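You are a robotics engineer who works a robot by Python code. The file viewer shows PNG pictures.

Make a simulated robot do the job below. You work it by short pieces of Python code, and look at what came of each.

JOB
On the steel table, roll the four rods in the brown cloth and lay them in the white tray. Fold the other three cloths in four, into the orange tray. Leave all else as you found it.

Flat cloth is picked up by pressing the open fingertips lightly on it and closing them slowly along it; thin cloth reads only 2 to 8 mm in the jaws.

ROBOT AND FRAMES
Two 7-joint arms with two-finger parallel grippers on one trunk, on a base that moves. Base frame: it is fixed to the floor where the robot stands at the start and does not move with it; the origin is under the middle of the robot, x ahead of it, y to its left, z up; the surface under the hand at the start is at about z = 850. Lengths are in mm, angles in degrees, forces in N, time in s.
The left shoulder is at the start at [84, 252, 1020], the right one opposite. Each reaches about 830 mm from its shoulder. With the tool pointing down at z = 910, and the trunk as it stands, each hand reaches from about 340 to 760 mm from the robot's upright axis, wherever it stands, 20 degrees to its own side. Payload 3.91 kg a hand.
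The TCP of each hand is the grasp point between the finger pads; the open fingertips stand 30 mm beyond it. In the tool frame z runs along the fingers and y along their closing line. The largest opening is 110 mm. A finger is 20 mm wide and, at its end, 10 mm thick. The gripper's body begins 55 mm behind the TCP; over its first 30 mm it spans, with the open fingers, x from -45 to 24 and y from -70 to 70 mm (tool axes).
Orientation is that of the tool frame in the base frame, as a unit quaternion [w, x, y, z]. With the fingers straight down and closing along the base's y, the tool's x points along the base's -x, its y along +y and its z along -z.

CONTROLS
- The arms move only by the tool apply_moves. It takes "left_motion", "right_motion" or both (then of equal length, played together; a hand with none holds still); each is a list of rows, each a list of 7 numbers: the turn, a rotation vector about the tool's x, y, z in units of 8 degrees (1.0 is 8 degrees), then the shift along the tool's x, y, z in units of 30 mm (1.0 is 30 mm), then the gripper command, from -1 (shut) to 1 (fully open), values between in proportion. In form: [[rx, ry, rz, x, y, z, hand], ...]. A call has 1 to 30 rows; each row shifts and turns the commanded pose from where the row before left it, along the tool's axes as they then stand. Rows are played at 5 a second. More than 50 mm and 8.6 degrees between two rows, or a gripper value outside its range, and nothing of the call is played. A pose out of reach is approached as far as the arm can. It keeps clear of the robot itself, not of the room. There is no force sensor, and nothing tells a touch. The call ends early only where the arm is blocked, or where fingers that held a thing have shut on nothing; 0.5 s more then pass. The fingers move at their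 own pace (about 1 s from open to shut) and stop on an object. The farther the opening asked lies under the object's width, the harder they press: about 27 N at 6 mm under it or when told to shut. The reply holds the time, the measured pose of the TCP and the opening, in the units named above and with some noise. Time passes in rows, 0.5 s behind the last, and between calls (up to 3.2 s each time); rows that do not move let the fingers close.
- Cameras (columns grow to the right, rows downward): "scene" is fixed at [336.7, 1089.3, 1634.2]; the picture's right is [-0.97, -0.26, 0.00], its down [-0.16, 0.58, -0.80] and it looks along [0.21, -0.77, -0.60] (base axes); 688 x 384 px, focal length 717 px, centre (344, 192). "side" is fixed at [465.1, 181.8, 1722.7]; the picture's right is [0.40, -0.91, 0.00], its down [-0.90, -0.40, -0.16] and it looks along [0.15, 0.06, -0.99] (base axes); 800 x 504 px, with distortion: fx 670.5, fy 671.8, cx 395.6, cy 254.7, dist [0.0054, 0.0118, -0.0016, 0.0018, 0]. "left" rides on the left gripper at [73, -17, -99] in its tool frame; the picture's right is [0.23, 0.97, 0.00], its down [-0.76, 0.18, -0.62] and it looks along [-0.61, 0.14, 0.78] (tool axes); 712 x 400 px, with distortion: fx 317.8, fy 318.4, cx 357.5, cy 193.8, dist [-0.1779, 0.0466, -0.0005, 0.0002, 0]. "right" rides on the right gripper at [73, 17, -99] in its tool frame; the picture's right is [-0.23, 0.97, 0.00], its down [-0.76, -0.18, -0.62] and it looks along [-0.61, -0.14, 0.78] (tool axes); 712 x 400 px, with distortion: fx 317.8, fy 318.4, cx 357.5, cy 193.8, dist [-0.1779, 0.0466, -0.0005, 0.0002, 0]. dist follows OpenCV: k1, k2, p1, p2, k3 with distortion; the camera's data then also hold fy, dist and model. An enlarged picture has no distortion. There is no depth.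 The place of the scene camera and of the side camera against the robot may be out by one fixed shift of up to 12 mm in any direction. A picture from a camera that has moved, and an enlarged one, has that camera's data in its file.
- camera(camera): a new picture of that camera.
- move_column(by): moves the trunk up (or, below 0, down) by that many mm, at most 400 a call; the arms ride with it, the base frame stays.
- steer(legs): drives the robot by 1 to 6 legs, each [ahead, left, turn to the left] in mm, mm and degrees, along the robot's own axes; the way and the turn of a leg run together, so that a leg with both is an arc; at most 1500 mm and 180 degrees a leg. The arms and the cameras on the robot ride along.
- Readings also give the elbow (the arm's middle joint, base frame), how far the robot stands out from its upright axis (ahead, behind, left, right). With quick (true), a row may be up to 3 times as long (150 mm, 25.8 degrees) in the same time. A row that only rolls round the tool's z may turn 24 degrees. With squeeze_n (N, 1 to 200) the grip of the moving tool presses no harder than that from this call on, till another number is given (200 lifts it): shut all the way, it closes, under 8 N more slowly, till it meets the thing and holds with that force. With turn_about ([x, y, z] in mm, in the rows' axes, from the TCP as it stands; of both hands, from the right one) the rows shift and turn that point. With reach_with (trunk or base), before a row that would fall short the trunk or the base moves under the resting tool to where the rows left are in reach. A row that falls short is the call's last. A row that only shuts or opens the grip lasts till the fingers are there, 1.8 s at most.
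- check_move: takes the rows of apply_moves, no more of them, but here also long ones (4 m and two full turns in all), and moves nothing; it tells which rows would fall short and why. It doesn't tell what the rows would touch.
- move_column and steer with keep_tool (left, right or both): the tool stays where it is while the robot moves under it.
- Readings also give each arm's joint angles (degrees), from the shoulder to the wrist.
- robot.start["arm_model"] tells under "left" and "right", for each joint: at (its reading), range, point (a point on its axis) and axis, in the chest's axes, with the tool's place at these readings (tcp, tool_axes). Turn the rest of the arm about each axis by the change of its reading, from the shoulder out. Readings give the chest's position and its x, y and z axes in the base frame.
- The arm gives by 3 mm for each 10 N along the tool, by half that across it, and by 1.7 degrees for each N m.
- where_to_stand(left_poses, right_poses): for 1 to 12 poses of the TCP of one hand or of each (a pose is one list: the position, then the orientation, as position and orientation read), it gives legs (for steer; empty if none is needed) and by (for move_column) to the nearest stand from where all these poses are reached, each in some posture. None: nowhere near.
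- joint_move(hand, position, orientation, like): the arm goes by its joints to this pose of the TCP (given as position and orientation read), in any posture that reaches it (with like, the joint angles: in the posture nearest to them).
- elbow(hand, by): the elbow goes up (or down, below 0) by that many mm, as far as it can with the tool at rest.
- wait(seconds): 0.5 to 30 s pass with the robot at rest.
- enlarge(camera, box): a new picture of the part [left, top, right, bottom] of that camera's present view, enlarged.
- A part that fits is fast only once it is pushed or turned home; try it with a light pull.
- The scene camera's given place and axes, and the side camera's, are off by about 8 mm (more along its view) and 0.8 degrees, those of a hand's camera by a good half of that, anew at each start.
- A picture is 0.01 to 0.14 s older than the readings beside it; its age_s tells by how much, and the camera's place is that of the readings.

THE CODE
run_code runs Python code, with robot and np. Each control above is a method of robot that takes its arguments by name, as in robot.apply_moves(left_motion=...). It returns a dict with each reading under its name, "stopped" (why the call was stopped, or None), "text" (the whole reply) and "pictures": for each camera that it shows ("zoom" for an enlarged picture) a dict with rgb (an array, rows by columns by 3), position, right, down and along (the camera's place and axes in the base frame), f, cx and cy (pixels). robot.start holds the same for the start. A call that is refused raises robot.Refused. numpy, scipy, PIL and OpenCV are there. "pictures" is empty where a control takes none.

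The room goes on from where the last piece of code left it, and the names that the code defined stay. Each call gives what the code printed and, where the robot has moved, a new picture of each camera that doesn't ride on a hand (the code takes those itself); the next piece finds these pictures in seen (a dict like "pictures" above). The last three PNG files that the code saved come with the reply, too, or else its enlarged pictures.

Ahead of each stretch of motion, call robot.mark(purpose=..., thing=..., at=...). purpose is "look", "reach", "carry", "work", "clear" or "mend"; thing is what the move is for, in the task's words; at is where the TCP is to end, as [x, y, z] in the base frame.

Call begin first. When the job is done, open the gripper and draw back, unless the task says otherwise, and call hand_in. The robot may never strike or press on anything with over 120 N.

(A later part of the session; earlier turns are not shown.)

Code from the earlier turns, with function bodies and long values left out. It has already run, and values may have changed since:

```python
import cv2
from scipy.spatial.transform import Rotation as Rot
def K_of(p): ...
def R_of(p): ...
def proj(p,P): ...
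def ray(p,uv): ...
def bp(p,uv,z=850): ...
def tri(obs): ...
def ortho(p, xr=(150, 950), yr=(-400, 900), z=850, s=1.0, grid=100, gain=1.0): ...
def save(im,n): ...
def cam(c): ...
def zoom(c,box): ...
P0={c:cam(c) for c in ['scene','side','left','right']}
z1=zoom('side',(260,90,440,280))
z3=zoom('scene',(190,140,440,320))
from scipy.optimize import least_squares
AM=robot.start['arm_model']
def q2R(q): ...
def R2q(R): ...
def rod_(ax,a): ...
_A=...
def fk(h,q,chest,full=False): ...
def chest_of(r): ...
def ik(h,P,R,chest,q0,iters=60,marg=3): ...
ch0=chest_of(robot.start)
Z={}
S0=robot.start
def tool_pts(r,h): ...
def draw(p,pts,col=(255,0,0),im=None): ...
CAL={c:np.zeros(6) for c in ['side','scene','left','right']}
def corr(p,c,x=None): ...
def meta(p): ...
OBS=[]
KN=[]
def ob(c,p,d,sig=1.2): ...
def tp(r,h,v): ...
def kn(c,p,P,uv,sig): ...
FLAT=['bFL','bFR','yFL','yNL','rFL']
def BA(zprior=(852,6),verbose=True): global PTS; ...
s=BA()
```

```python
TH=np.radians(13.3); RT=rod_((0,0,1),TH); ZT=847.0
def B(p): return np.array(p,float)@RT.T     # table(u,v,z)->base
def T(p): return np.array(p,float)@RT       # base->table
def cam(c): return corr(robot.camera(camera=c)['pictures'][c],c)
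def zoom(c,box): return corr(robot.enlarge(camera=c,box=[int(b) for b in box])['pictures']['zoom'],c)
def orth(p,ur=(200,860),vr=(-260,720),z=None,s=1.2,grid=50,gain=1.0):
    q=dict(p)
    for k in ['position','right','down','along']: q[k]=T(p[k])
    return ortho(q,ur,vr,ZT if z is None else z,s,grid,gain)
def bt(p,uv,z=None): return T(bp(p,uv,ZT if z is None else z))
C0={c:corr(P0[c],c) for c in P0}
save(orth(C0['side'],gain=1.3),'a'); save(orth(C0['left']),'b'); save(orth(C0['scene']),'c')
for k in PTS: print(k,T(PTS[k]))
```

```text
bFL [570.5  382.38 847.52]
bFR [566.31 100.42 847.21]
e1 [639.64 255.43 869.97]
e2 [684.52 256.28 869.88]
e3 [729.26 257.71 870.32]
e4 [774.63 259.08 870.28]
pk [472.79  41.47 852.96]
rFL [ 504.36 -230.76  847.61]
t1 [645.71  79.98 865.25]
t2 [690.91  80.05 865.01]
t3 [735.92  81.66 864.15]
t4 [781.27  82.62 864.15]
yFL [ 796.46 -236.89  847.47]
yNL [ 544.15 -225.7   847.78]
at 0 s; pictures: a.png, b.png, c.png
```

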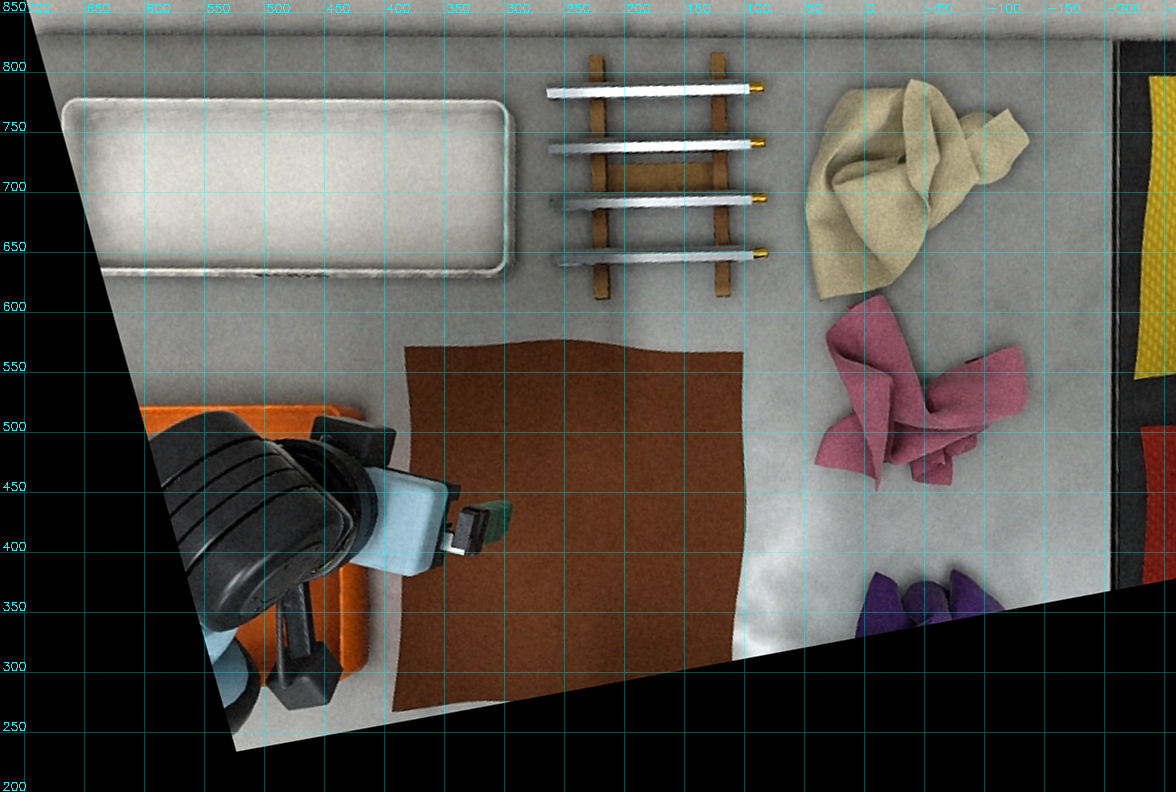

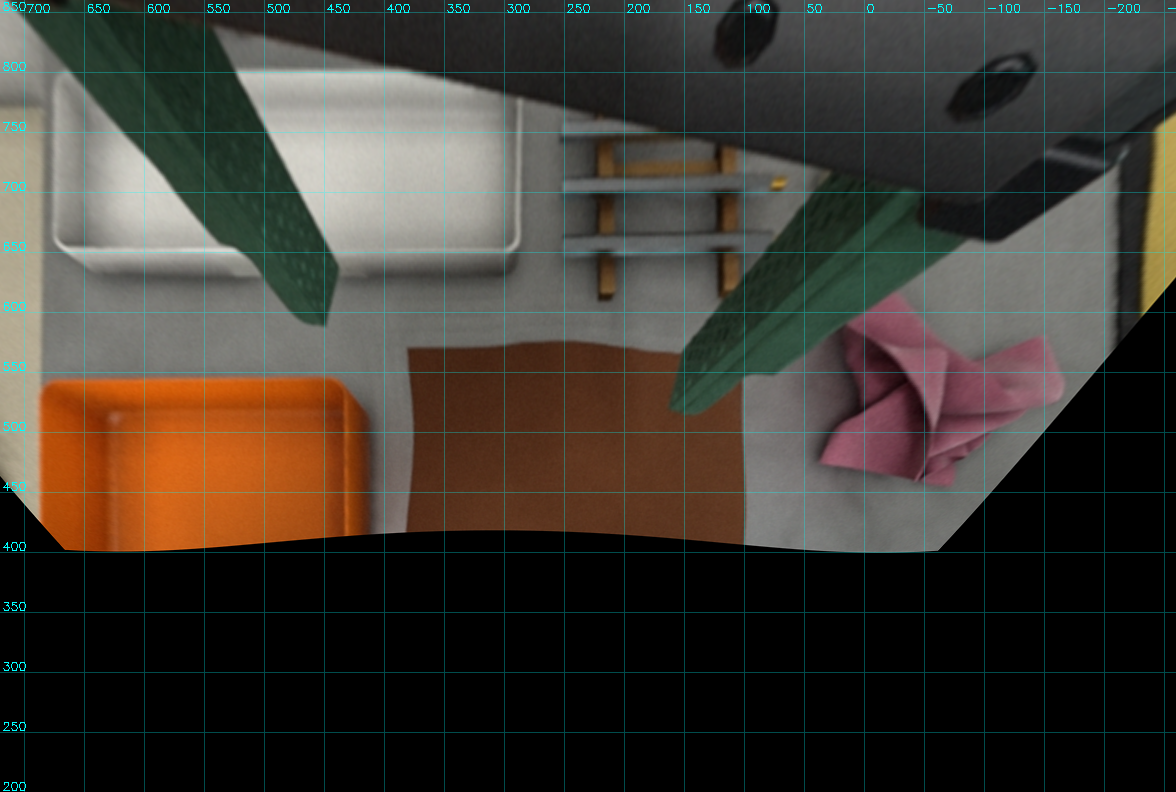

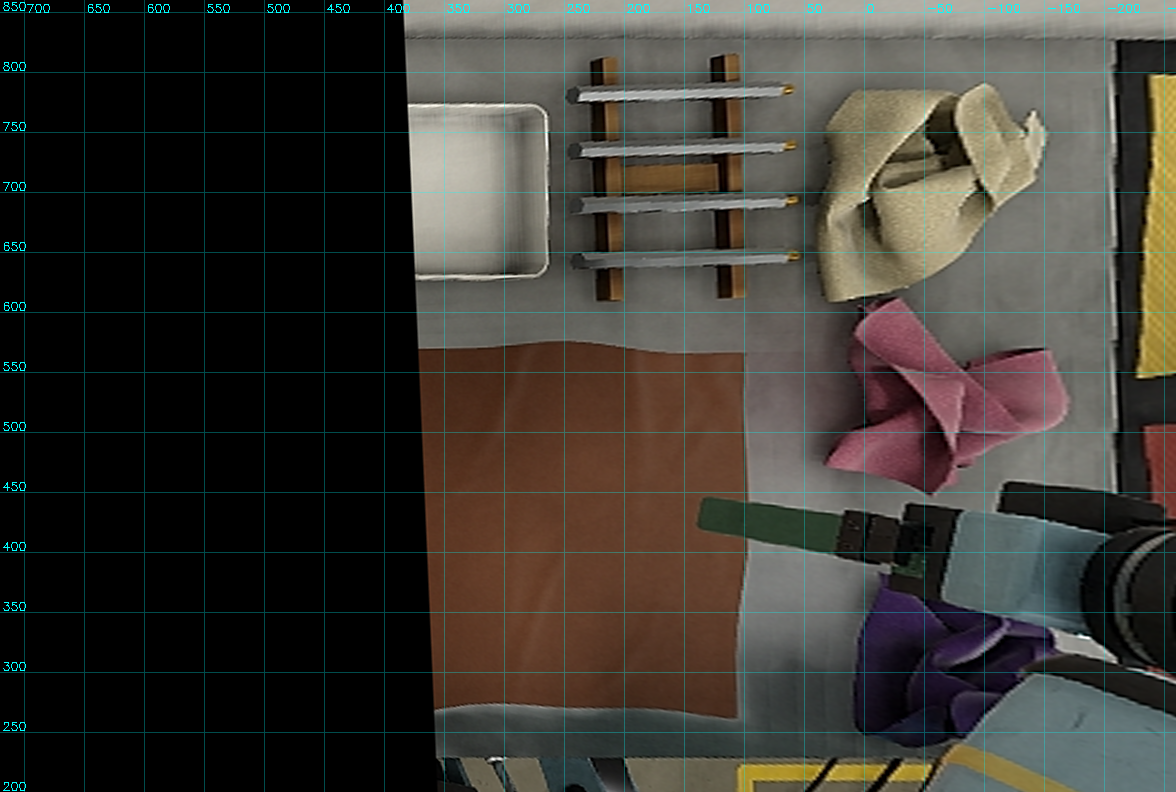

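```python
from scipy.interpolate import PchipInterpolator
ST=dict(robot.start); CMD={}; GR={'left':110.,'right':110.}
def meas(h): return T(ST[h+'_position']),RT.T@q2R(ST[h+'_orientation'])
def sync(hs=('left','right')):
    for h in hs: CMD[h]=meas(h)
sync()
def ori(yaw=0,lean=0,side=0):
    # table frame. yaw 0: tool x=-u, closing along v; yaw -90: tool x=+v (camera on the left); lean>0 fingers point away (+u); side>0 fingers point to +v
    R0=np.diag([-1.,1,-1])
    return rod_((1,0,0),np.radians(side))@rod_((0,1,0),np.radians(-lean))@rod_((0,0,1),np.radians(yaw))@R0
def W(tip,R,g=None,v=200,d=30,n=None):
    # waypoint given by the point d mm beyond the TCP (30 = fingertips)
    return dict(p=np.array(tip,float)-R[:,2]*d,R=R,g=g,v=v,n=n)
def tip(h,d=30):
    p,R=meas(h); return p+R[:,2]*d
def ang(Ra,Rb): return np.degrees(np.linalg.norm(Rot.from_matrix(Ra.T@Rb).as_rotvec()))
def plan(**hands):
    hands={h:w for h,w in hands.items() if w}
    K=len(next(iter(hands.values())))
    keys={}
    for h,ws in hands.items():
        assert len(ws)==K
        ks=[dict(p=CMD[h][0],R=CMD[h][1],g=GR[h])]
        for w in ws:
            w=dict(w) if w is not None else dict(ks[-1],v=200,n=None)
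            if w['g'] is None: w['g']=ks[-1]['g']
            ks.append(w)
        keys[h]=ks
    ns=[]
    for i in range(K):
        n=1
        for h,ks in keys.items():
            a,b=ks[i],ks[i+1]
            n=max(n,np.linalg.norm(b['p']-a['p'])/(b['v']/5),ang(a['R'],b['R'])/7.0,b.get('n') or 1)
        ns.append(int(np.ceil(n-1e-6)))
    for _ in range(200):
        t=np.r_[0,np.cumsum(ns)]; tt=np.arange(t[-1]+1); out={};bad=None
        for h,ks in keys.items():
            P=np.array([k['p'] for k in ks])
            pp=PchipInterpolator(np.r_[-1,t,t[-1]+1],np.vstack([P[0],P,P[-1]]))(tt)
            gg=np.interp(tt,t,[k['g'] for k in ks]); RR=[]
            for x in tt:
                i=min(np.searchsorted(t,x,'right')-1,K-1); s=(x-t[i])/ns[i]
                rv=Rot.from_matrix(ks[i]['R'].T@ks[i+1]['R']).as_rotvec()
                RR.append(ks[i]['R']@Rot.from_rotvec(rv*s).as_matrix())
            rows=[]
            for j in range(1,len(tt)):
                d=RR[j-1].T@(pp[j]-pp[j-1]); rv=np.degrees(Rot.from_matrix(RR[j-1].T@RR[j]).as_rotvec())
                if np.linalg.norm(d)>49 or np.linalg.norm(rv)>8.5: bad=min(np.searchsorted(t,j-.5)-1,K-1)
                rows.append([float(x) for x in np.r_[rv/8,d/30,np.clip(gg[j]/55-1,-1,1)]])
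            out[h]=dict(rows=rows,p=pp[1:],R=RR[1:],g=gg[1:])
        if bad is None: return out
        ns[bad]+=1
def upd(r):
    for k,v in r.items():
        if k not in('pictures',): ST[k]=v
def show(hs=('left','right')):
    for h in hs:
        p,R=meas(h)
        print(h,'tip',tip(h).round(1),'err',(p-CMD[h][0]).round(1),round(ang(R,CMD[h][1]),1),'open',ST[h+'_opening'],'q',np.round(ST[h+'_joint angles']).astype(int),'elb',T(ST[h+'_elbow']).round())
def check(**hands):
    o=plan(**hands); n=len(next(iter(o.values()))['rows'])
    kw={}
    for h in o:
        idx=np.unique(np.round(np.linspace(0,n-1,min(n,30))).astype(int)); p0,R0=CMD[h]; rows=[]
        for j in idx:
            p1,R1=o[h]['p'][j],o[h]['R'][j]
            rows.append([float(x) for x in np.r_[np.degrees(Rot.from_matrix(R0.T@R1).as_rotvec())/8,R0.T@(p1-p0)/30,np.clip(o[h]['g'][j]/55-1,-1,1)]]); p0,R0=p1,R1
        kw[h+'_motion']=rows
    r=robot.check_move(**kw); print(n,'rows:',r['text']); return r
def go(left=None,right=None,verbose=True,**kw):
    o=plan(left=left,right=right); n=len(next(iter(o.values()))['rows'])
    nch=int(np.ceil(n/30)); cuts=np.round(np.linspace(0,n,nch+1)).astype(int)
    for a,b in zip(cuts[:-1],cuts[1:]):
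        r=robot.apply_moves(**{h+'_motion':o[h]['rows'][a:b] for h in o},**kw); upd(r)
        for h in o: CMD[h]=(o[h]['p'][b-1],o[h]['R'][b-1]); GR[h]=float(o[h]['g'][b-1])
        if r['stopped']:
            print('STOPPED',r['stopped']); print(r['text']); show(o); sync(o); raise RuntimeError('stopped')
    if verbose: print(n,'rows, t',ST['clock']); show(o)
    return r
def mark(purpose,thing,tcp): robot.mark(purpose=purpose,thing=thing,at=[round(float(x),1) for x in B(tcp['p'] if isinstance(tcp,dict) else tcp)])
RODS=[np.array([642.6,172,863.7]),np.array([687.6,173,863.7]),np.array([732.5,174,863.7]),np.array([777.8,175,863.7])]
Rr=ori(-88,20)
w=[W(RODS[0]+[-14,0,42],Rr,30),W(RODS[0],Rr,d=24,v=80),W(RODS[0]+[0,0,40],Rr),W([482,247,900],ori(-90,20)),W([462,247,860],ori(-90,20)),W(RODS[3]+[-14,0,42],Rr),W(RODS[3],Rr,d=24)]
r=check(left=w); print(r.keys())
```

```text
37 rows: left hand would fall short: row 20 (row 20: joint 4 at its end (1 is at the shoulder); short by 5.0 mm and 0.0 degrees; another posture of the arm reaches the last pose; with reach_with the robot looks for a place from which the rows are in reach)
dict_keys(['stopped', 'text', 'left hand would fall short', 'pictures'])
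at 0 s; pictures: scene, side
```

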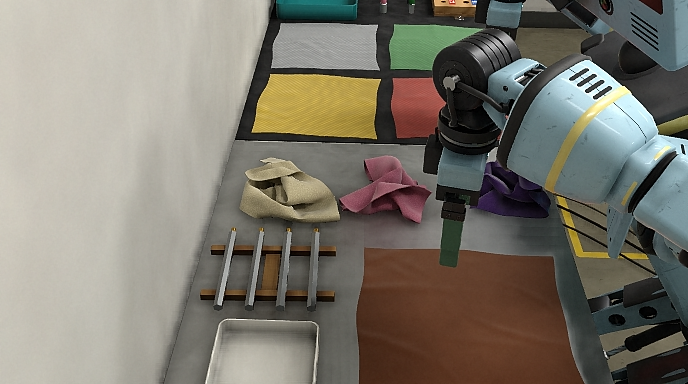

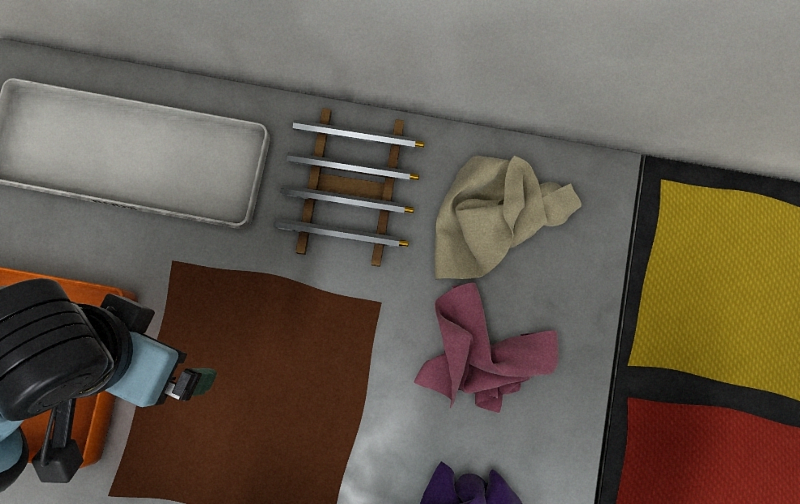

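```python
for q4 in [2,10,20,40,60,90,120,135,141,144]:
    q=np.array(_A['left']['at']); q[3]=q4
    p,r,pts,ax=fk('left',q,ch0,True); wr=p-r[:,2]*190
    print(q4,round(np.linalg.norm(wr-pts[1])),end='; ')
print()
def pose(w): return [float(x) for x in B(w['p'])]+R2q(RT@w['R'])
L=[W(RODS[0],Rr,d=24),W(RODS[3],Rr,d=24),W([462,247,855],ori(-90,20))]
print(robot.where_to_stand(left_poses=[pose(w) for w in L])['text'])
L2=L+[W([480,243,850],ori(-90,55)),W([480,243,850],ori(-90,-20)),W([700,470,855],ori(-90,20))]
print(robot.where_to_stand(left_poses=[pose(w) for w in L2])['text'])
Lc=[W([320,360,850],ori(0,0)),W([580,360,850],ori(0,0)),W([450,360,1200],ori(0,30)),W([410,520,860],ori(0,0)),W([700,470,855],ori(-90,20))]
Rc=[W([320,100,850],ori(0,0)),W([580,100,850],ori(0,0)),W([450,100,1200],ori(0,30)),W([620,30,850],ori(0,0)),W([380,-50,850],ori(0,0))]
print(robot.where_to_stand(left_poses=[pose(w) for w in Lc],right_poses=[pose(w) for w in Rc])['text'])
print(robot.where_to_stand(left_poses=[pose(w) for w in Lc+L],right_poses=[pose(w) for w in Rc])['text'])
```

```text
2 641; 10 643; 20 641; 40 622; 60 584; 90 495; 120 373; 135 301; 141 271; 144 256; 
legs: [[75.0, -150.0, 0.0], [0.0, 0.0, -15.0]]
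by: 0.0
legs: [[75.0, 75.0, 0.0]]
by: 200.0
legs: [[150.0, 0.0, 0.0], [0.0, 0.0, 30.0]]
by: 200.0
legs: [[150.0, 0.0, 0.0], [0.0, 0.0, 15.0]]
by: 200.0
at 0 s; pictures: scene, side
```

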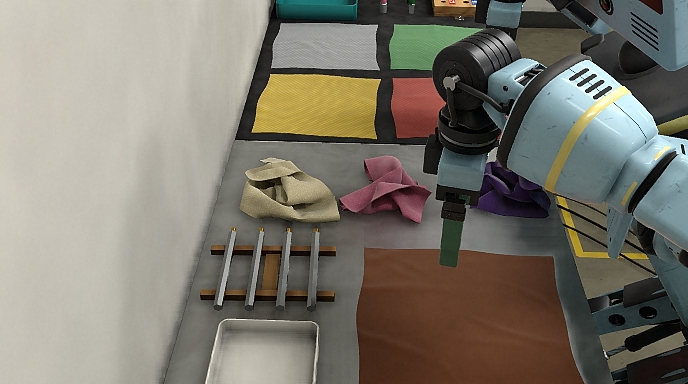

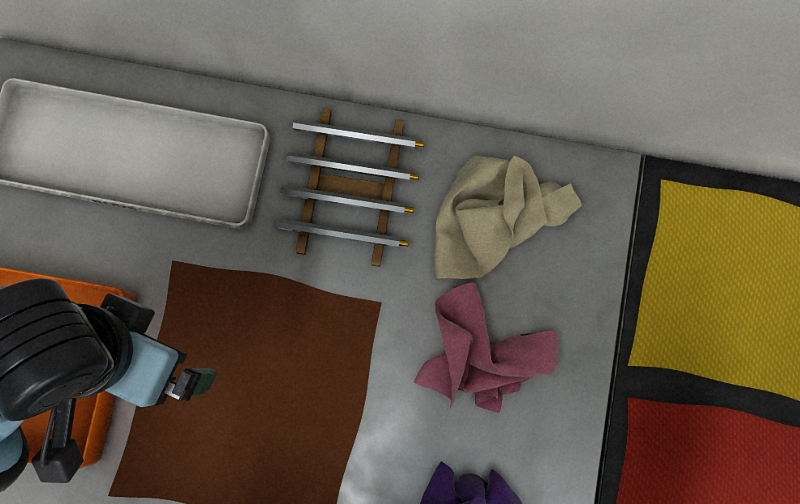

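```python
Rr=ori(-88,15)
w=[W(RODS[0]-Rr[:,2]*36,Rr,30,v=220)]
mark('reach','first rod',W(RODS[0],Rr,d=24))
go(left=w)
pl=cam('left'); zl=zoom('left',(200,20,560,222))
def rodpts(i):
    c=RODS[i]; return [B(c+[du-0.03*dv,dv,dz]) for dv in(-80,-40,0,40,83) for du,dz in((-3.75,6.5),(3.75,6.5))]
pts=sum([rodpts(i) for i in range(2)],[])
im=draw(zl,pts); im=draw(zl,tool_pts(ST,'left'),(0,255,255),im); save(im,'a'); save(draw(pl,pts),'b')
```

```text
11 rows, t 2.7
left tip [633.5 172.1 898.3] err [ 0.1 -0.  -0.2] 0.3 open 29.9 q [ -8 137  40 102 107 -63 -31] elb [ 375.  390. 1193.]
at 3 s; pictures: scene, side, a.png, b.png
```

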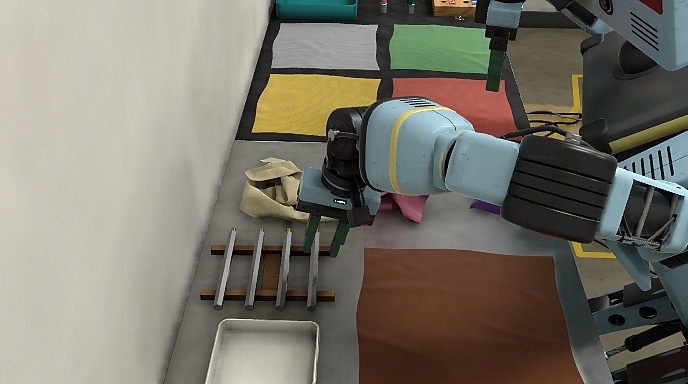

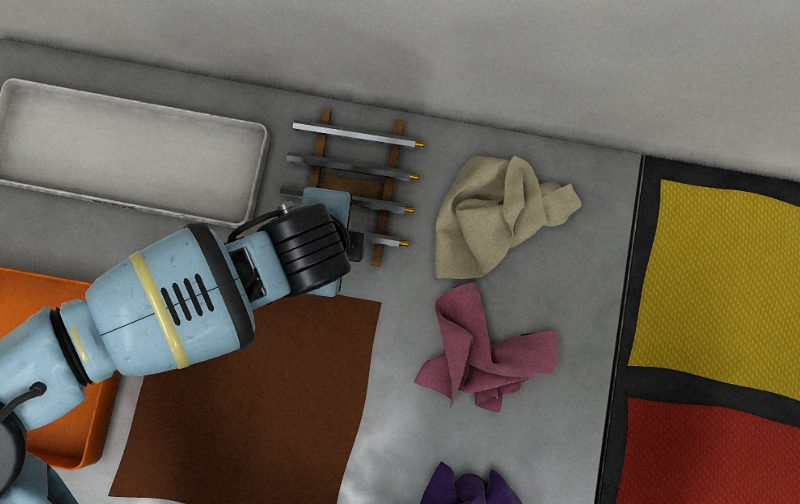

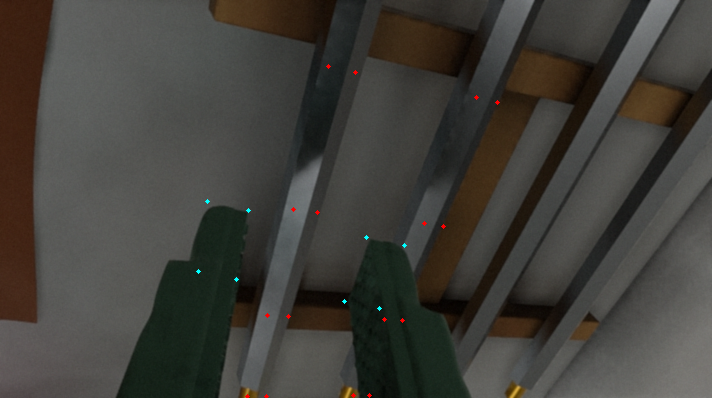

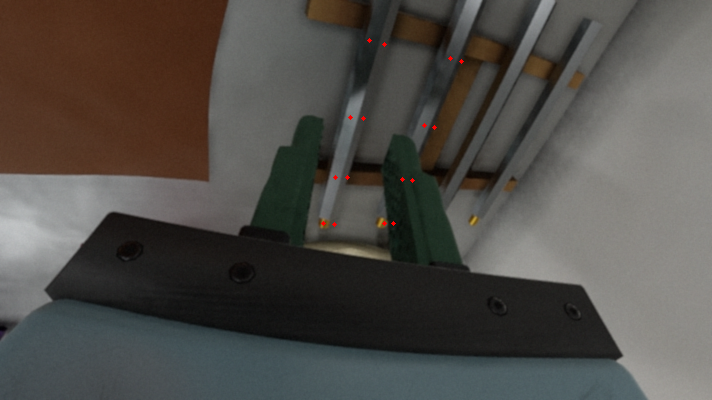

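```python
za=zoom('left',(190,150,330,240)); zb=zoom('left',(300,170,500,260)); zc=zoom('left',(500,0,660,100))
save(draw(za,[PTS['bFR'],PTS['t1']]),'a'); save(draw(zb,[PTS[k] for k in['t1','t2','t3','t4']]),'b'); save(draw(zc,[PTS[k] for k in['e3','e4']]),'c')
```

```text
at 3 s; pictures: a.png, b.png, c.png
```

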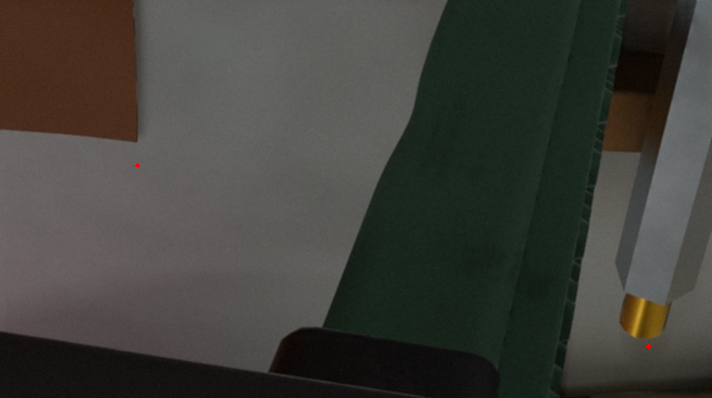

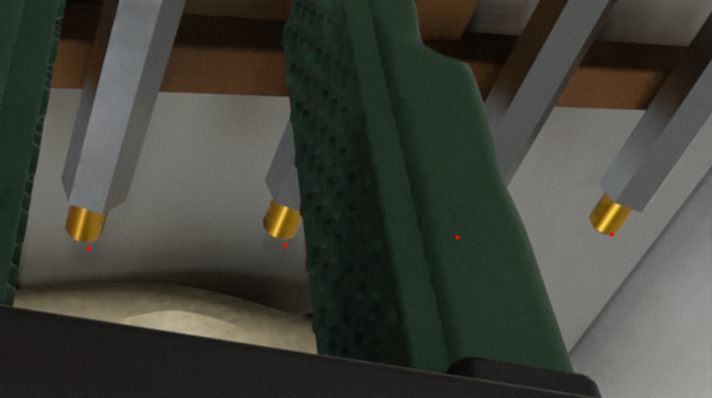

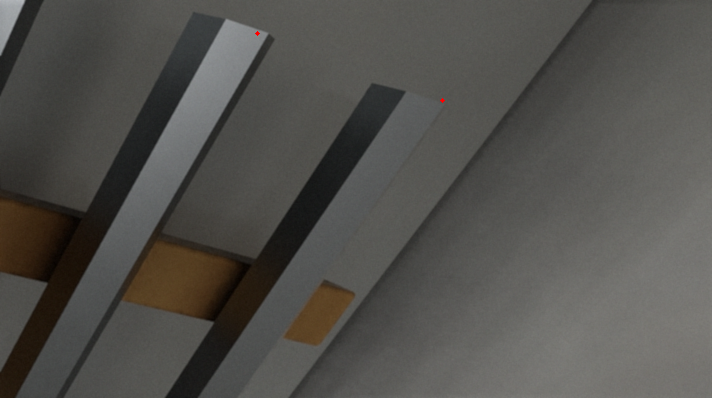

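```python
def _wrap(p,c):
    q=corr(p,c); q['raw']=meta(p); q['cam']=c; q['key']=(c,ST['clock']); return q
def cam(c): return _wrap(robot.camera(camera=c)['pictures'][c],c)
def zoom(c,box): return _wrap(robot.enlarge(camera=c,box=[int(b) for b in box])['pictures']['zoom'],c)
OBS=[o+((o[0],0.0),) for o in OBS]
def ob(p,d,sig=1.5):
    for k,uv in d.items(): OBS.append((p['cam'],p['raw'],k,np.array(uv,float),sig,p['key']))
za=zoom('left',(190,150,330,240)); zb=zoom('left',(300,170,500,260)); zc=zoom('left',(500,0,660,100)); zl=zoom('left',(200,20,560,222))
ob(za,dict(bFR=(137,141)),2); ob(zb,dict(t1=(84,235),t2=(280,233),t4=(602,228)),3); ob(zc,dict(e3=(247,25),e4=(426,96)),3)
kn('left',zl['raw'],tp(ST,'left',(9.5,-15,30)),(248,209),3);kn('left',zl['raw'],tp(ST,'left',(9.5,15,30)),(368,239),3)
def BA(zprior=(850,5),verbose=True):
    global PTS,OFF
    ids=sorted({o[2] for o in OBS}); cs=list(CAL); ks=sorted({o[5] for o in OBS if o[0] in('left','right')})
    X0=[]
    for i in ids:
        oo=[(corr(o[1],o[0]),o[3]) for o in OBS if o[2]==i]
        X0.append(tri(oo)[0] if len(oo)>1 else bp(*oo[0])[0])
    n=25+6*len(ks)
    x0=np.r_[np.concatenate([CAL[c] for c in cs]),zprior[0],np.zeros(6*len(ks)),np.ravel(X0)]
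    def f(x):
        C={c:x[6*i:6*i+6] for i,c in enumerate(cs)}; X=dict(zip(ids,x[n:].reshape(-1,3))); O=dict(zip(ks,x[25:n].reshape(-1,6))); r=[]
        for c,p,k,uv,s,key in OBS:
            cc=C[c].copy(); P=X[k]
            if key in O: cc[3:]+=O[key][3:]; P=P-O[key][:3]
            r+=list((proj(corr(p,c,cc),P)[0]-uv)/s)
        for c,p,P,uv,s in KN: r+=list((proj(corr(p,c,C[c]),P)[0]-uv)/s)
        for c in cs: r+=list(C[c]/(np.array([8,8,11,.6,.6,.6]) if c in('side','scene') else np.array([3,3,4,.35,.35,.35])))
        for k in ks: r+=list(O[k]/np.array([2,2,2,.25,.25,.25]))
        r+=[(X[k][2]-x[24])/1. for k in FLAT if k in X]+[(x[24]-zprior[0])/zprior[1]]
        return np.array(r)
    s=least_squares(f,x0,loss='soft_l1',f_scale=2)
    for i,c in enumerate(cs): CAL[c]=s.x[6*i:6*i+6]
    PTS=dict(zip(ids,s.x[n:].reshape(-1,3))); OFF=dict(zip(ks,s.x[25:n].reshape(-1,6)))
    if verbose:
        for c in cs: print(c,CAL[c].round(2))
        for k in ks: print(k,T(OFF[k][:3]),OFF[k][3:])
        print('z',s.x[24],'rms',np.sqrt(np.mean(s.fun**2)))
        for k in ids: print(k,T(PTS[k]).round(1))
    return s
s=BA()
off=OFF[za['key']][:3]
for i in '1234': print(i,T(PTS['e'+i]-off),T(PTS['t'+i]-off))
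print(T(PTS['bFR']-off))
```

```text
side [ 1.13 -0.19  0.34  0.15 -0.03 -0.25]
scene [ 2.21  4.11  8.52  0.35 -0.18  0.52]
left [ 1.52  0.87  3.84 -0.   -0.32  0.3 ]
right [ 0.2  -3.17 -1.2  -0.13 -0.18 -0.16]
('left', 0.0) [ 0.73 -0.25 -0.32] [ 0.03 -0.04 -0.01]
('left', 2.7) [ 0.57 -0.64  1.99] [ 0.03 -0.09  0.11]
('right', 0.0) [-0.67  0.11  0.39] [-0.03 -0.06 -0.17]
z 845.9821949961776 rms 0.47163874757123375
bFL [571.5 383.1 846. ]
bFR [567.  101.  845.6]
e1 [640.4 255.8 869.1]
e2 [685.4 256.6 869. ]
e3 [730.2 258.1 869.4]
e4 [775.5 259.1 869.2]
pk [473.   41.9 851.9]
rFL [ 504.2 -231.1  846. ]
t1 [646.2  80.1 864.5]
t2 [691.6  80.2 864. ]
t3 [736.6  81.7 863.2]
t4 [781.7  82.3 863.6]
yFL [ 796.8 -237.7  846. ]
yNL [ 544.  -226.1  846.2]
1 [639.83 256.44 867.15] [645.63  80.78 862.52]
2 [684.78 257.22 866.98] [691.03  80.86 862.01]
3 [729.64 258.7  867.36] [735.99  82.3  861.18]
4 [774.97 259.71 867.22] [781.14  82.97 861.6 ]
[566.38 101.61 843.65]
at 3 s; pictures: 035_zoom.png, 036_zoom.png, 037_zoom.png
```

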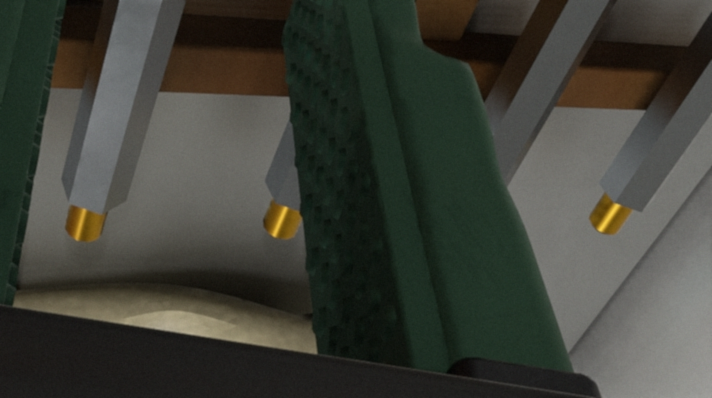

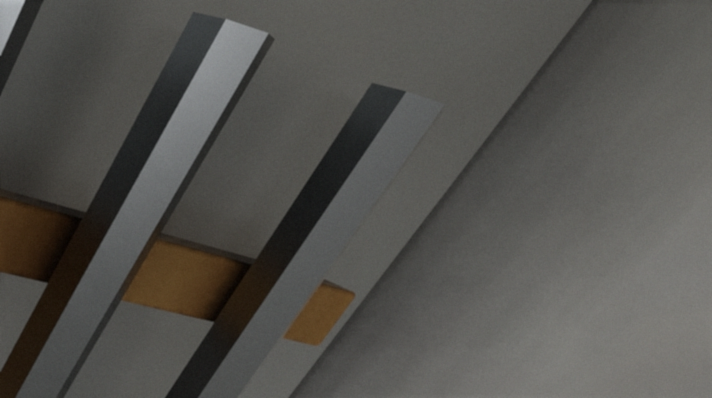

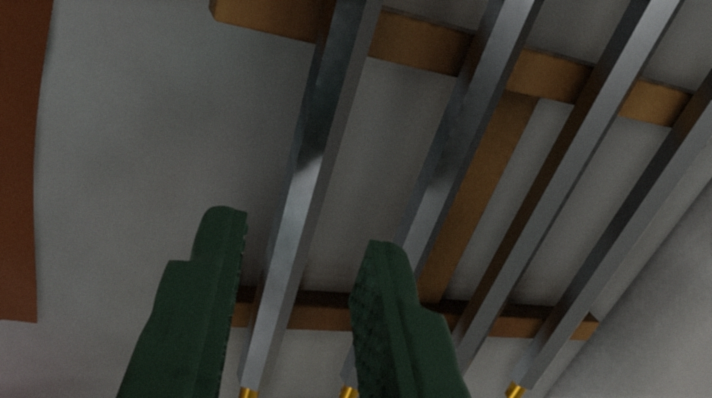

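```python
for r_ in RODS: r_[2]=861.0; r_[0]-=0.2
go(left=[W(RODS[0],Rr,28,d=23.5,v=70),W(RODS[0],Rr,0,d=23.5,n=1)])
Rp=ori(-90,15)
PA=np.array([488,246,852.0])
mark('carry','first rod',W(PA,Rp,d=23.5))
go(left=[W(RODS[0]+[-8,0,32],Rr,d=23.5,v=90),W(PA+[25,-8,42],Rp,d=23.5,v=170),W(PA+[0,0,14],Rp,d=23.5,v=90)])
pl=cam('left'); save(pl['rgb'],'a'); save(zoom('scene',(330,200,600,384))['rgb'],'b')
```

```text
5 rows, t 4.5
left tip [643.6 171.6 854.6] err [-0.5 -0.5 -0.1] 0.3 open 13.3 q [-15 136  42 101 101 -61 -28] elb [ 392.  389. 1166.]
10 rows, t 6.9
left tip [489.8 246.  859.9] err [0.2 0.1 0.2] 0.3 open 13.3 q [ 10 108  30 135  90 -75 -21] elb [ 283.  513. 1115.]
at 7 s; pictures: scene, side, a.png, b.png
```

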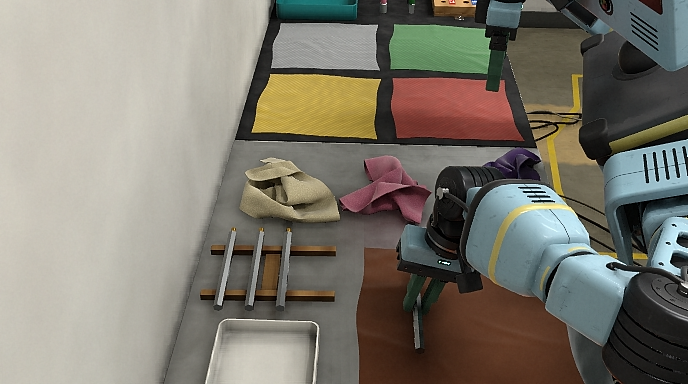

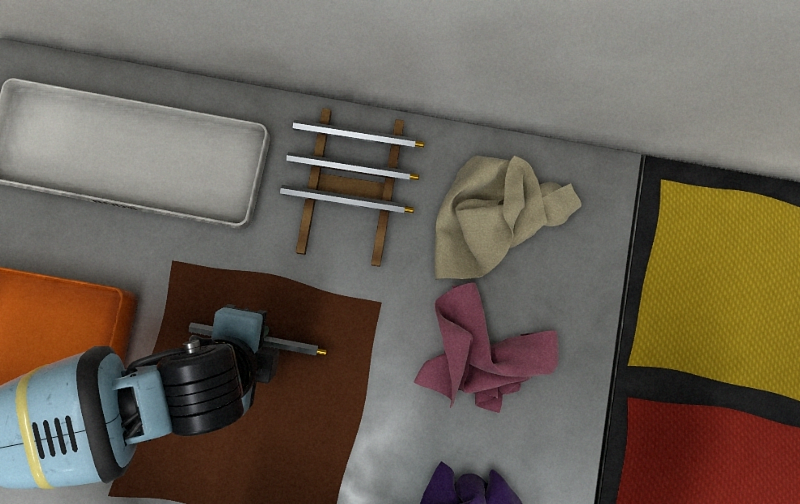

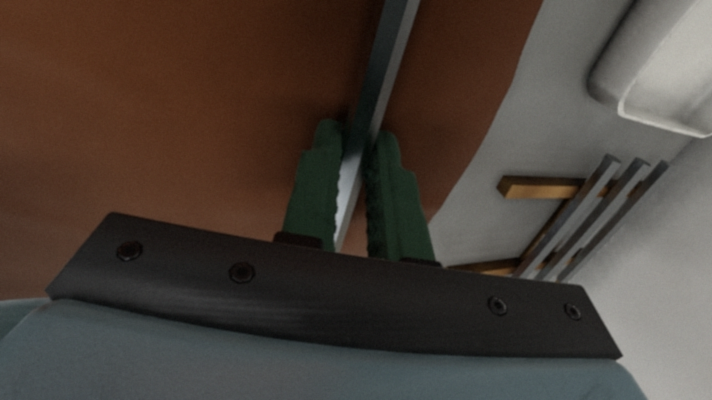

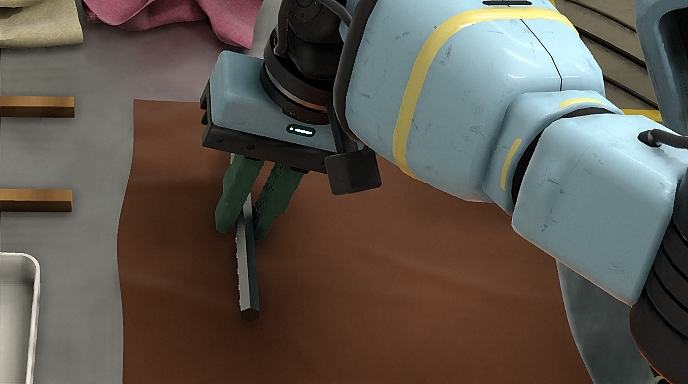

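```python
a=zoom('scene',(370,290,480,360)); b=zoom('side',(180,295,340,375)); c=zoom('scene',(200,270,320,320))
save(np.vstack([a['rgb'],c['rgb']]),'a'); save(b['rgb'],'b')
```

```text
at 7 s; pictures: a.png, b.png
```

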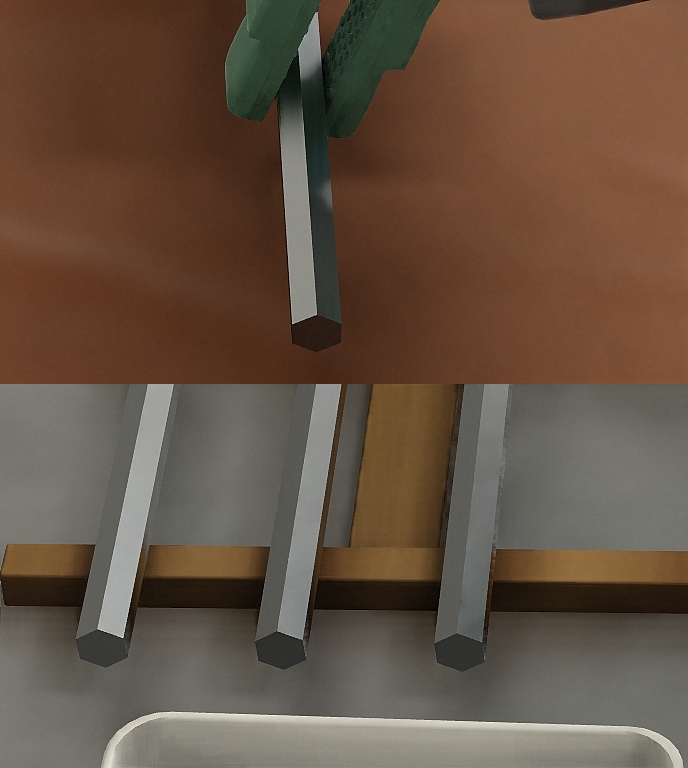

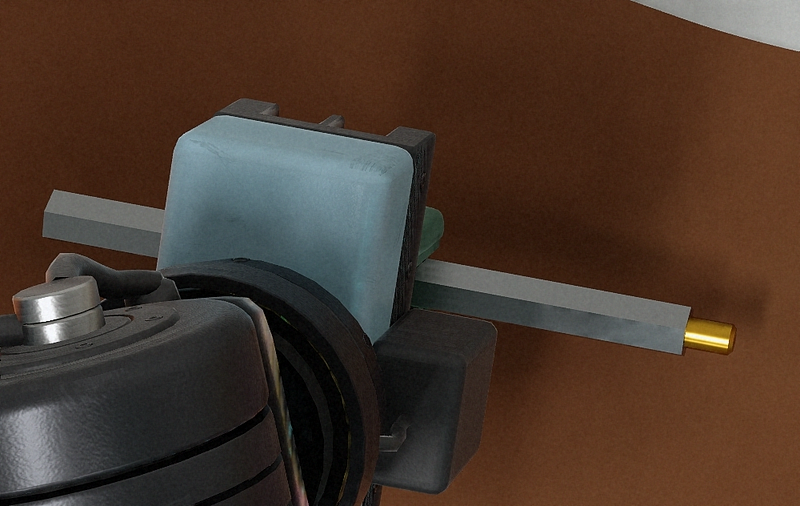

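```python
def onv(p,uv,v):
    d=T(ray(p,uv)); o=T(p['position']); return o+d*((v-o[1])/d[:,1])[:,None]
for p,uv,v in [(a,[(318,315),(341,324),(341,343),(315,351),(291,342),(292,324)],330),(c,[(100,244),(126,254),(128,273),(106,283),(80,275),(77,255)],259),(c,[(456,247),(484,256),(485,277),(462,288),(435,279),(434,258)],256)]:
    X=onv(p,uv,v); m=X.mean(0); d=X-m
    print(m,np.hypot(d[:,0],d[:,2]),np.degrees(np.arctan2(d[:,2],d[:,0])))
print(T(tri([(a,(316,333)),(b,(48,213))])[0]))
```

```text
[488.11 330.   865.68] [6.78 6.91 7.19 6.68 7.01 6.98] [  89.3   147.37 -152.16  -91.36  -30.87   26.66]
[776.65 259.   862.26] [7.22 7.37 6.8  6.89 7.55 6.93] [  89.92  148.   -154.05  -91.12  -34.34   25.51]
[686.62 256.   861.88] [7.41 7.84 7.11 7.44 7.79 7.03] [  86.06  145.28 -153.75  -92.67  -34.86   26.83]
[489.85 333.72 870.2 ]
at 7 s; pictures: none, as the robot has not moved
```

```python
PA=np.array([512,246,855.0])
mark('carry','first rod',W(PA,Rp,d=23.5))
go(left=[W(PA+[-4,0,5],Rp,d=23.5,v=70),W(PA,Rp,d=23.5,v=20)])
go(left=[W(PA,Rp,18,d=23.5,n=1)])
mark('reach','second rod',W(RODS[1],Rr,d=23.5))
go(left=[W(PA-Rp[:,2]*24,Rp,22,d=23.5,v=70),W([600,205,905],Rr,28,v=200),W(RODS[1]-Rr[:,2]*28,Rr,28,v=150)])
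zl=zoom('left',(200,20,560,222))
im=draw(zl,rodpts(1)); save(im,'a'); save(zoom('scene',(330,200,600,384))['rgb'],'b')
```

```text
4 rows, t 8.0
left tip [513.4 245.2 851.5] err [-0.2 -0.7  2.8] 0.3 open 13.0 q [  6 111  30 131  90 -71 -23] elb [ 296.  501. 1126.]
1 rows, t 8.8
left tip [513.6 244.9 852.3] err [ 0.  -0.9  3.6] 0.4 open 18.0 q [  6 112  30 131  90 -71 -23] elb [ 296.  501. 1126.]
8 rows, t 10.8
left tip [680.2 172.9 887.5] err [ 0.1 -0.2 -0.5] 0.2 open 28.1 q [-17 138  46  90 106 -65 -37] elb [ 400.  375. 1167.]
at 11 s; pictures: scene, side, a.png, b.png
```

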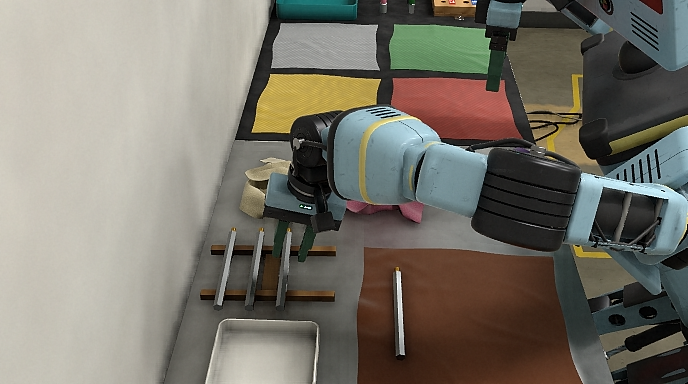

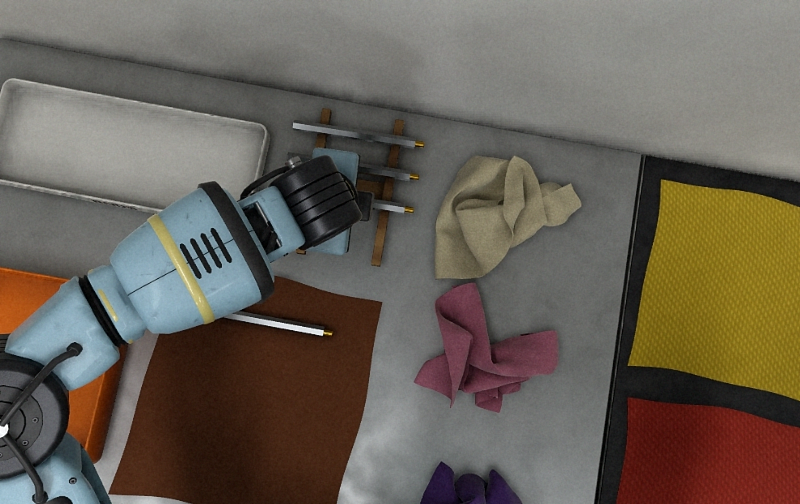

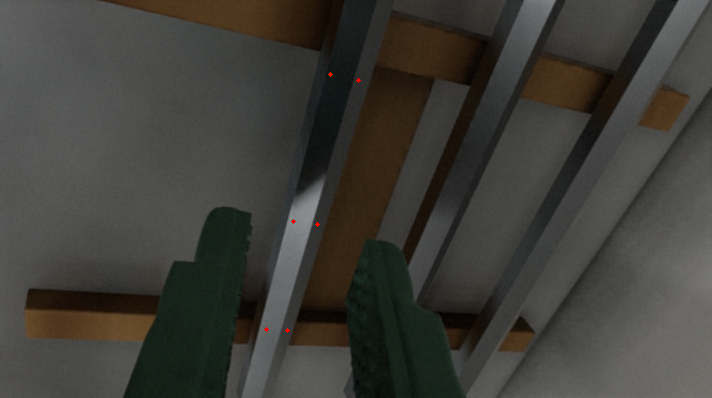

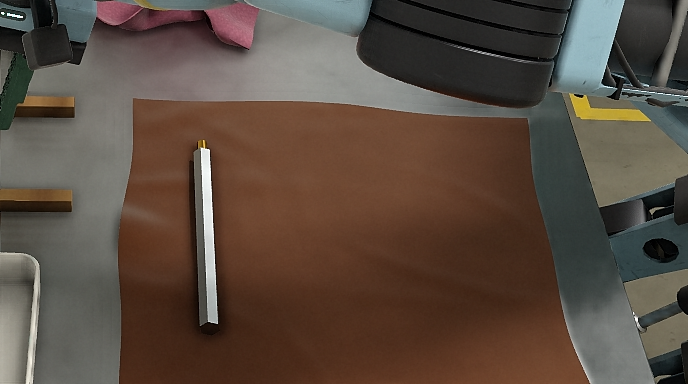

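```python
zs=zoom('scene',(330,200,600,384))
print(bt(zs,[(209,328),(201,141)],854))
def rod_cycle(i,u,Rg,Rp,Rn=None):
    go(left=[W(RODS[i],Rg,27,d=23.5,v=70),W(RODS[i],Rg,0,d=23.5,n=1)])
    assert 10<ST['left_opening']<16
    PA=np.array([u,246+(RODS[i][1]-172)*0.3,859.3])
    mark('carry',['first','second','third','fourth'][i]+' rod',W(PA,Rp,d=23.5))
    go(left=[W(RODS[i]+[-8,0,30],Rg,d=23.5,v=90),W(PA+[40,-12,42],Rp,d=23.5,v=190),W(PA+[0,0,14],Rp,d=23.5,v=110),W(PA,Rp,d=23.5,v=40)])
    go(left=[W(PA,Rp,17.5,d=23.5,n=1)])
    if Rn is not None:
        mark('reach',['first','second','third','fourth'][i+1]+' rod',W(RODS[i+1],Rn,d=23.5))
        go(left=[W(PA-Rp[:,2]*26,Rp,19,d=23.5,v=70),W([(u+RODS[i+1][0])/2,205,908],Rn,27,v=220),W(RODS[i+1]-Rn[:,2]*28,Rn,27,v=170)])
    return PA
R3=ori(-88,9)
rod_cycle(1,486,Rr,ori(-90,18),R3)
zl=zoom('left',(200,20,560,222))
im=draw(zl,rodpts(2)); save(im,'a'); zs=zoom('scene',(330,200,600,384)); save(zs['rgb'],'b')
```

```text
[[514.19 332.45 854.  ]
 [515.13 154.55 854.  ]]
4 rows, t 12.2
left tip [689.6 172.7 854.6] err [ 0.5 -0.4 -0.1] 0.2 open 13.3 q [-21 139  45  89 105 -62 -36] elb [ 411.  369. 1153.]
12 rows, t 14.9
left tip [487.7 246.  853.7] err [-0.3 -0.2  0.6] 0.3 open 13.0 q [  7 105  31 138  84 -76 -19] elb [ 280.  519. 1098.]
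1 rows, t 15.5
left tip [487.8 245.9 854. ] err [-0.2 -0.3  0.9] 0.3 open 17.1 q [  7 105  31 138  84 -76 -19] elb [ 280.  519. 1098.]
10 rows, t 18.0
left tip [727.8 173.7 889.1] err [ 0.  -0.3  0.4] 0.3 open 27.0 q [-29 144  56  68 111 -76 -50] elb [ 434.  337. 1133.]
at 18 s; pictures: scene, side, a.png, b.png
```

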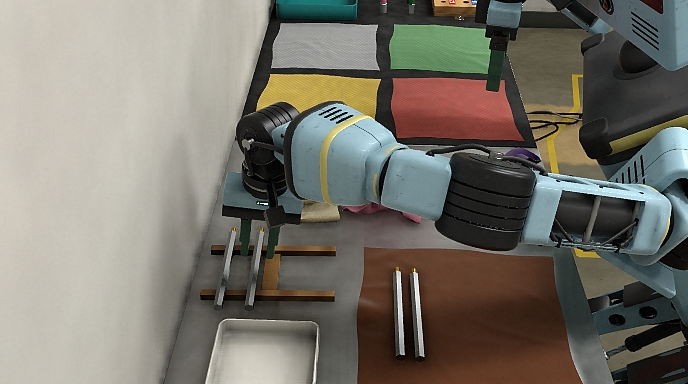

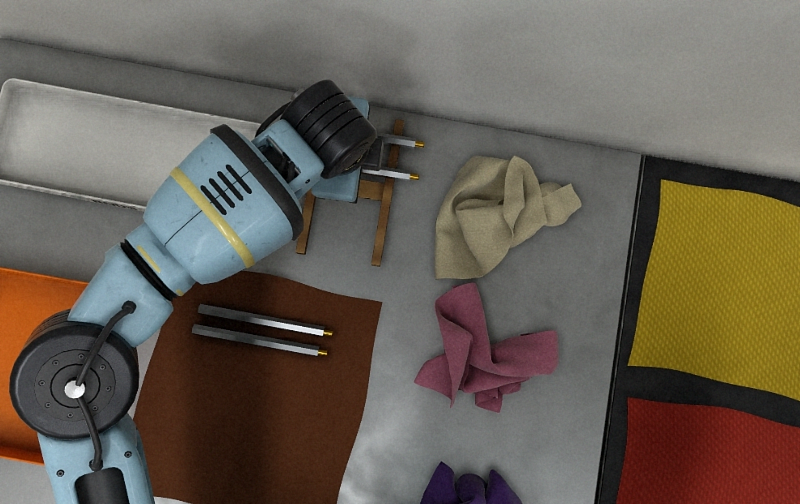

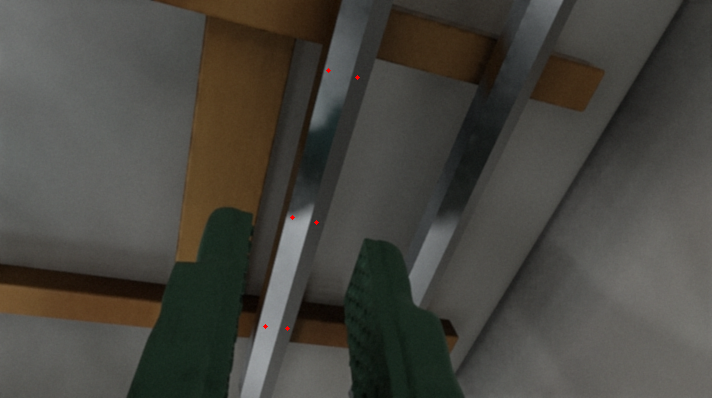

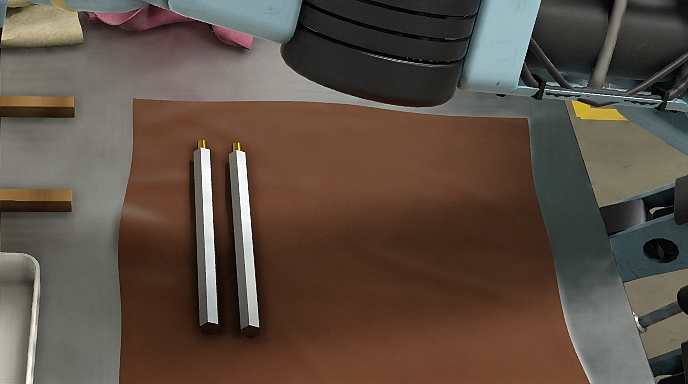

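```python
R4=ori(-88,18)
RODS[2][2]=862
w=[W(RODS[2],R3,d=23.5),W([461,246,859],ori(-90,13),d=23.5),W(RODS[3],R4,d=23.5),W([436,246,859],ori(-90,8),d=23.5)]
r=check(left=w)
if 'short' not in r['text']:
    rod_cycle(2,461,R3,ori(-90,13),R4)
    zl=zoom('left',(200,20,560,222))
    im=draw(zl,rodpts(3)); save(im,'a'); zs=zoom('scene',(330,200,600,384)); save(zs['rgb'],'b')
```

```text
31 rows: every row is in reach
4 rows, t 19.4
left tip [733.2 173.6 855.7] err [-0.1 -0.5  0.1] 0.2 open 13.0 q [-32 144  55  68 110 -72 -50] elb [ 440.  335. 1118.]
14 rows, t 22.6
left tip [462.4 246.  853.1] err [-0.  -0.6  0.1] 0.2 open 13.0 q [ -2 101  44 140  88 -83 -19] elb [ 280.  524. 1077.]
1 rows, t 23.6
left tip [462.3 246.2 853.2] err [-0.1 -0.5  0.2] 0.2 open 17.1 q [ -2 101  44 140  88 -83 -19] elb [ 280.  524. 1077.]
12 rows, t 26.5
left tip [768.5 174.5 888.1] err [-0.5 -0.6  0.4] 0.2 open 28.1 q [-29 145  54  66 106 -67 -49] elb [ 437.  331. 1130.]
at 26 s; pictures: scene, side, a.png, b.png
```

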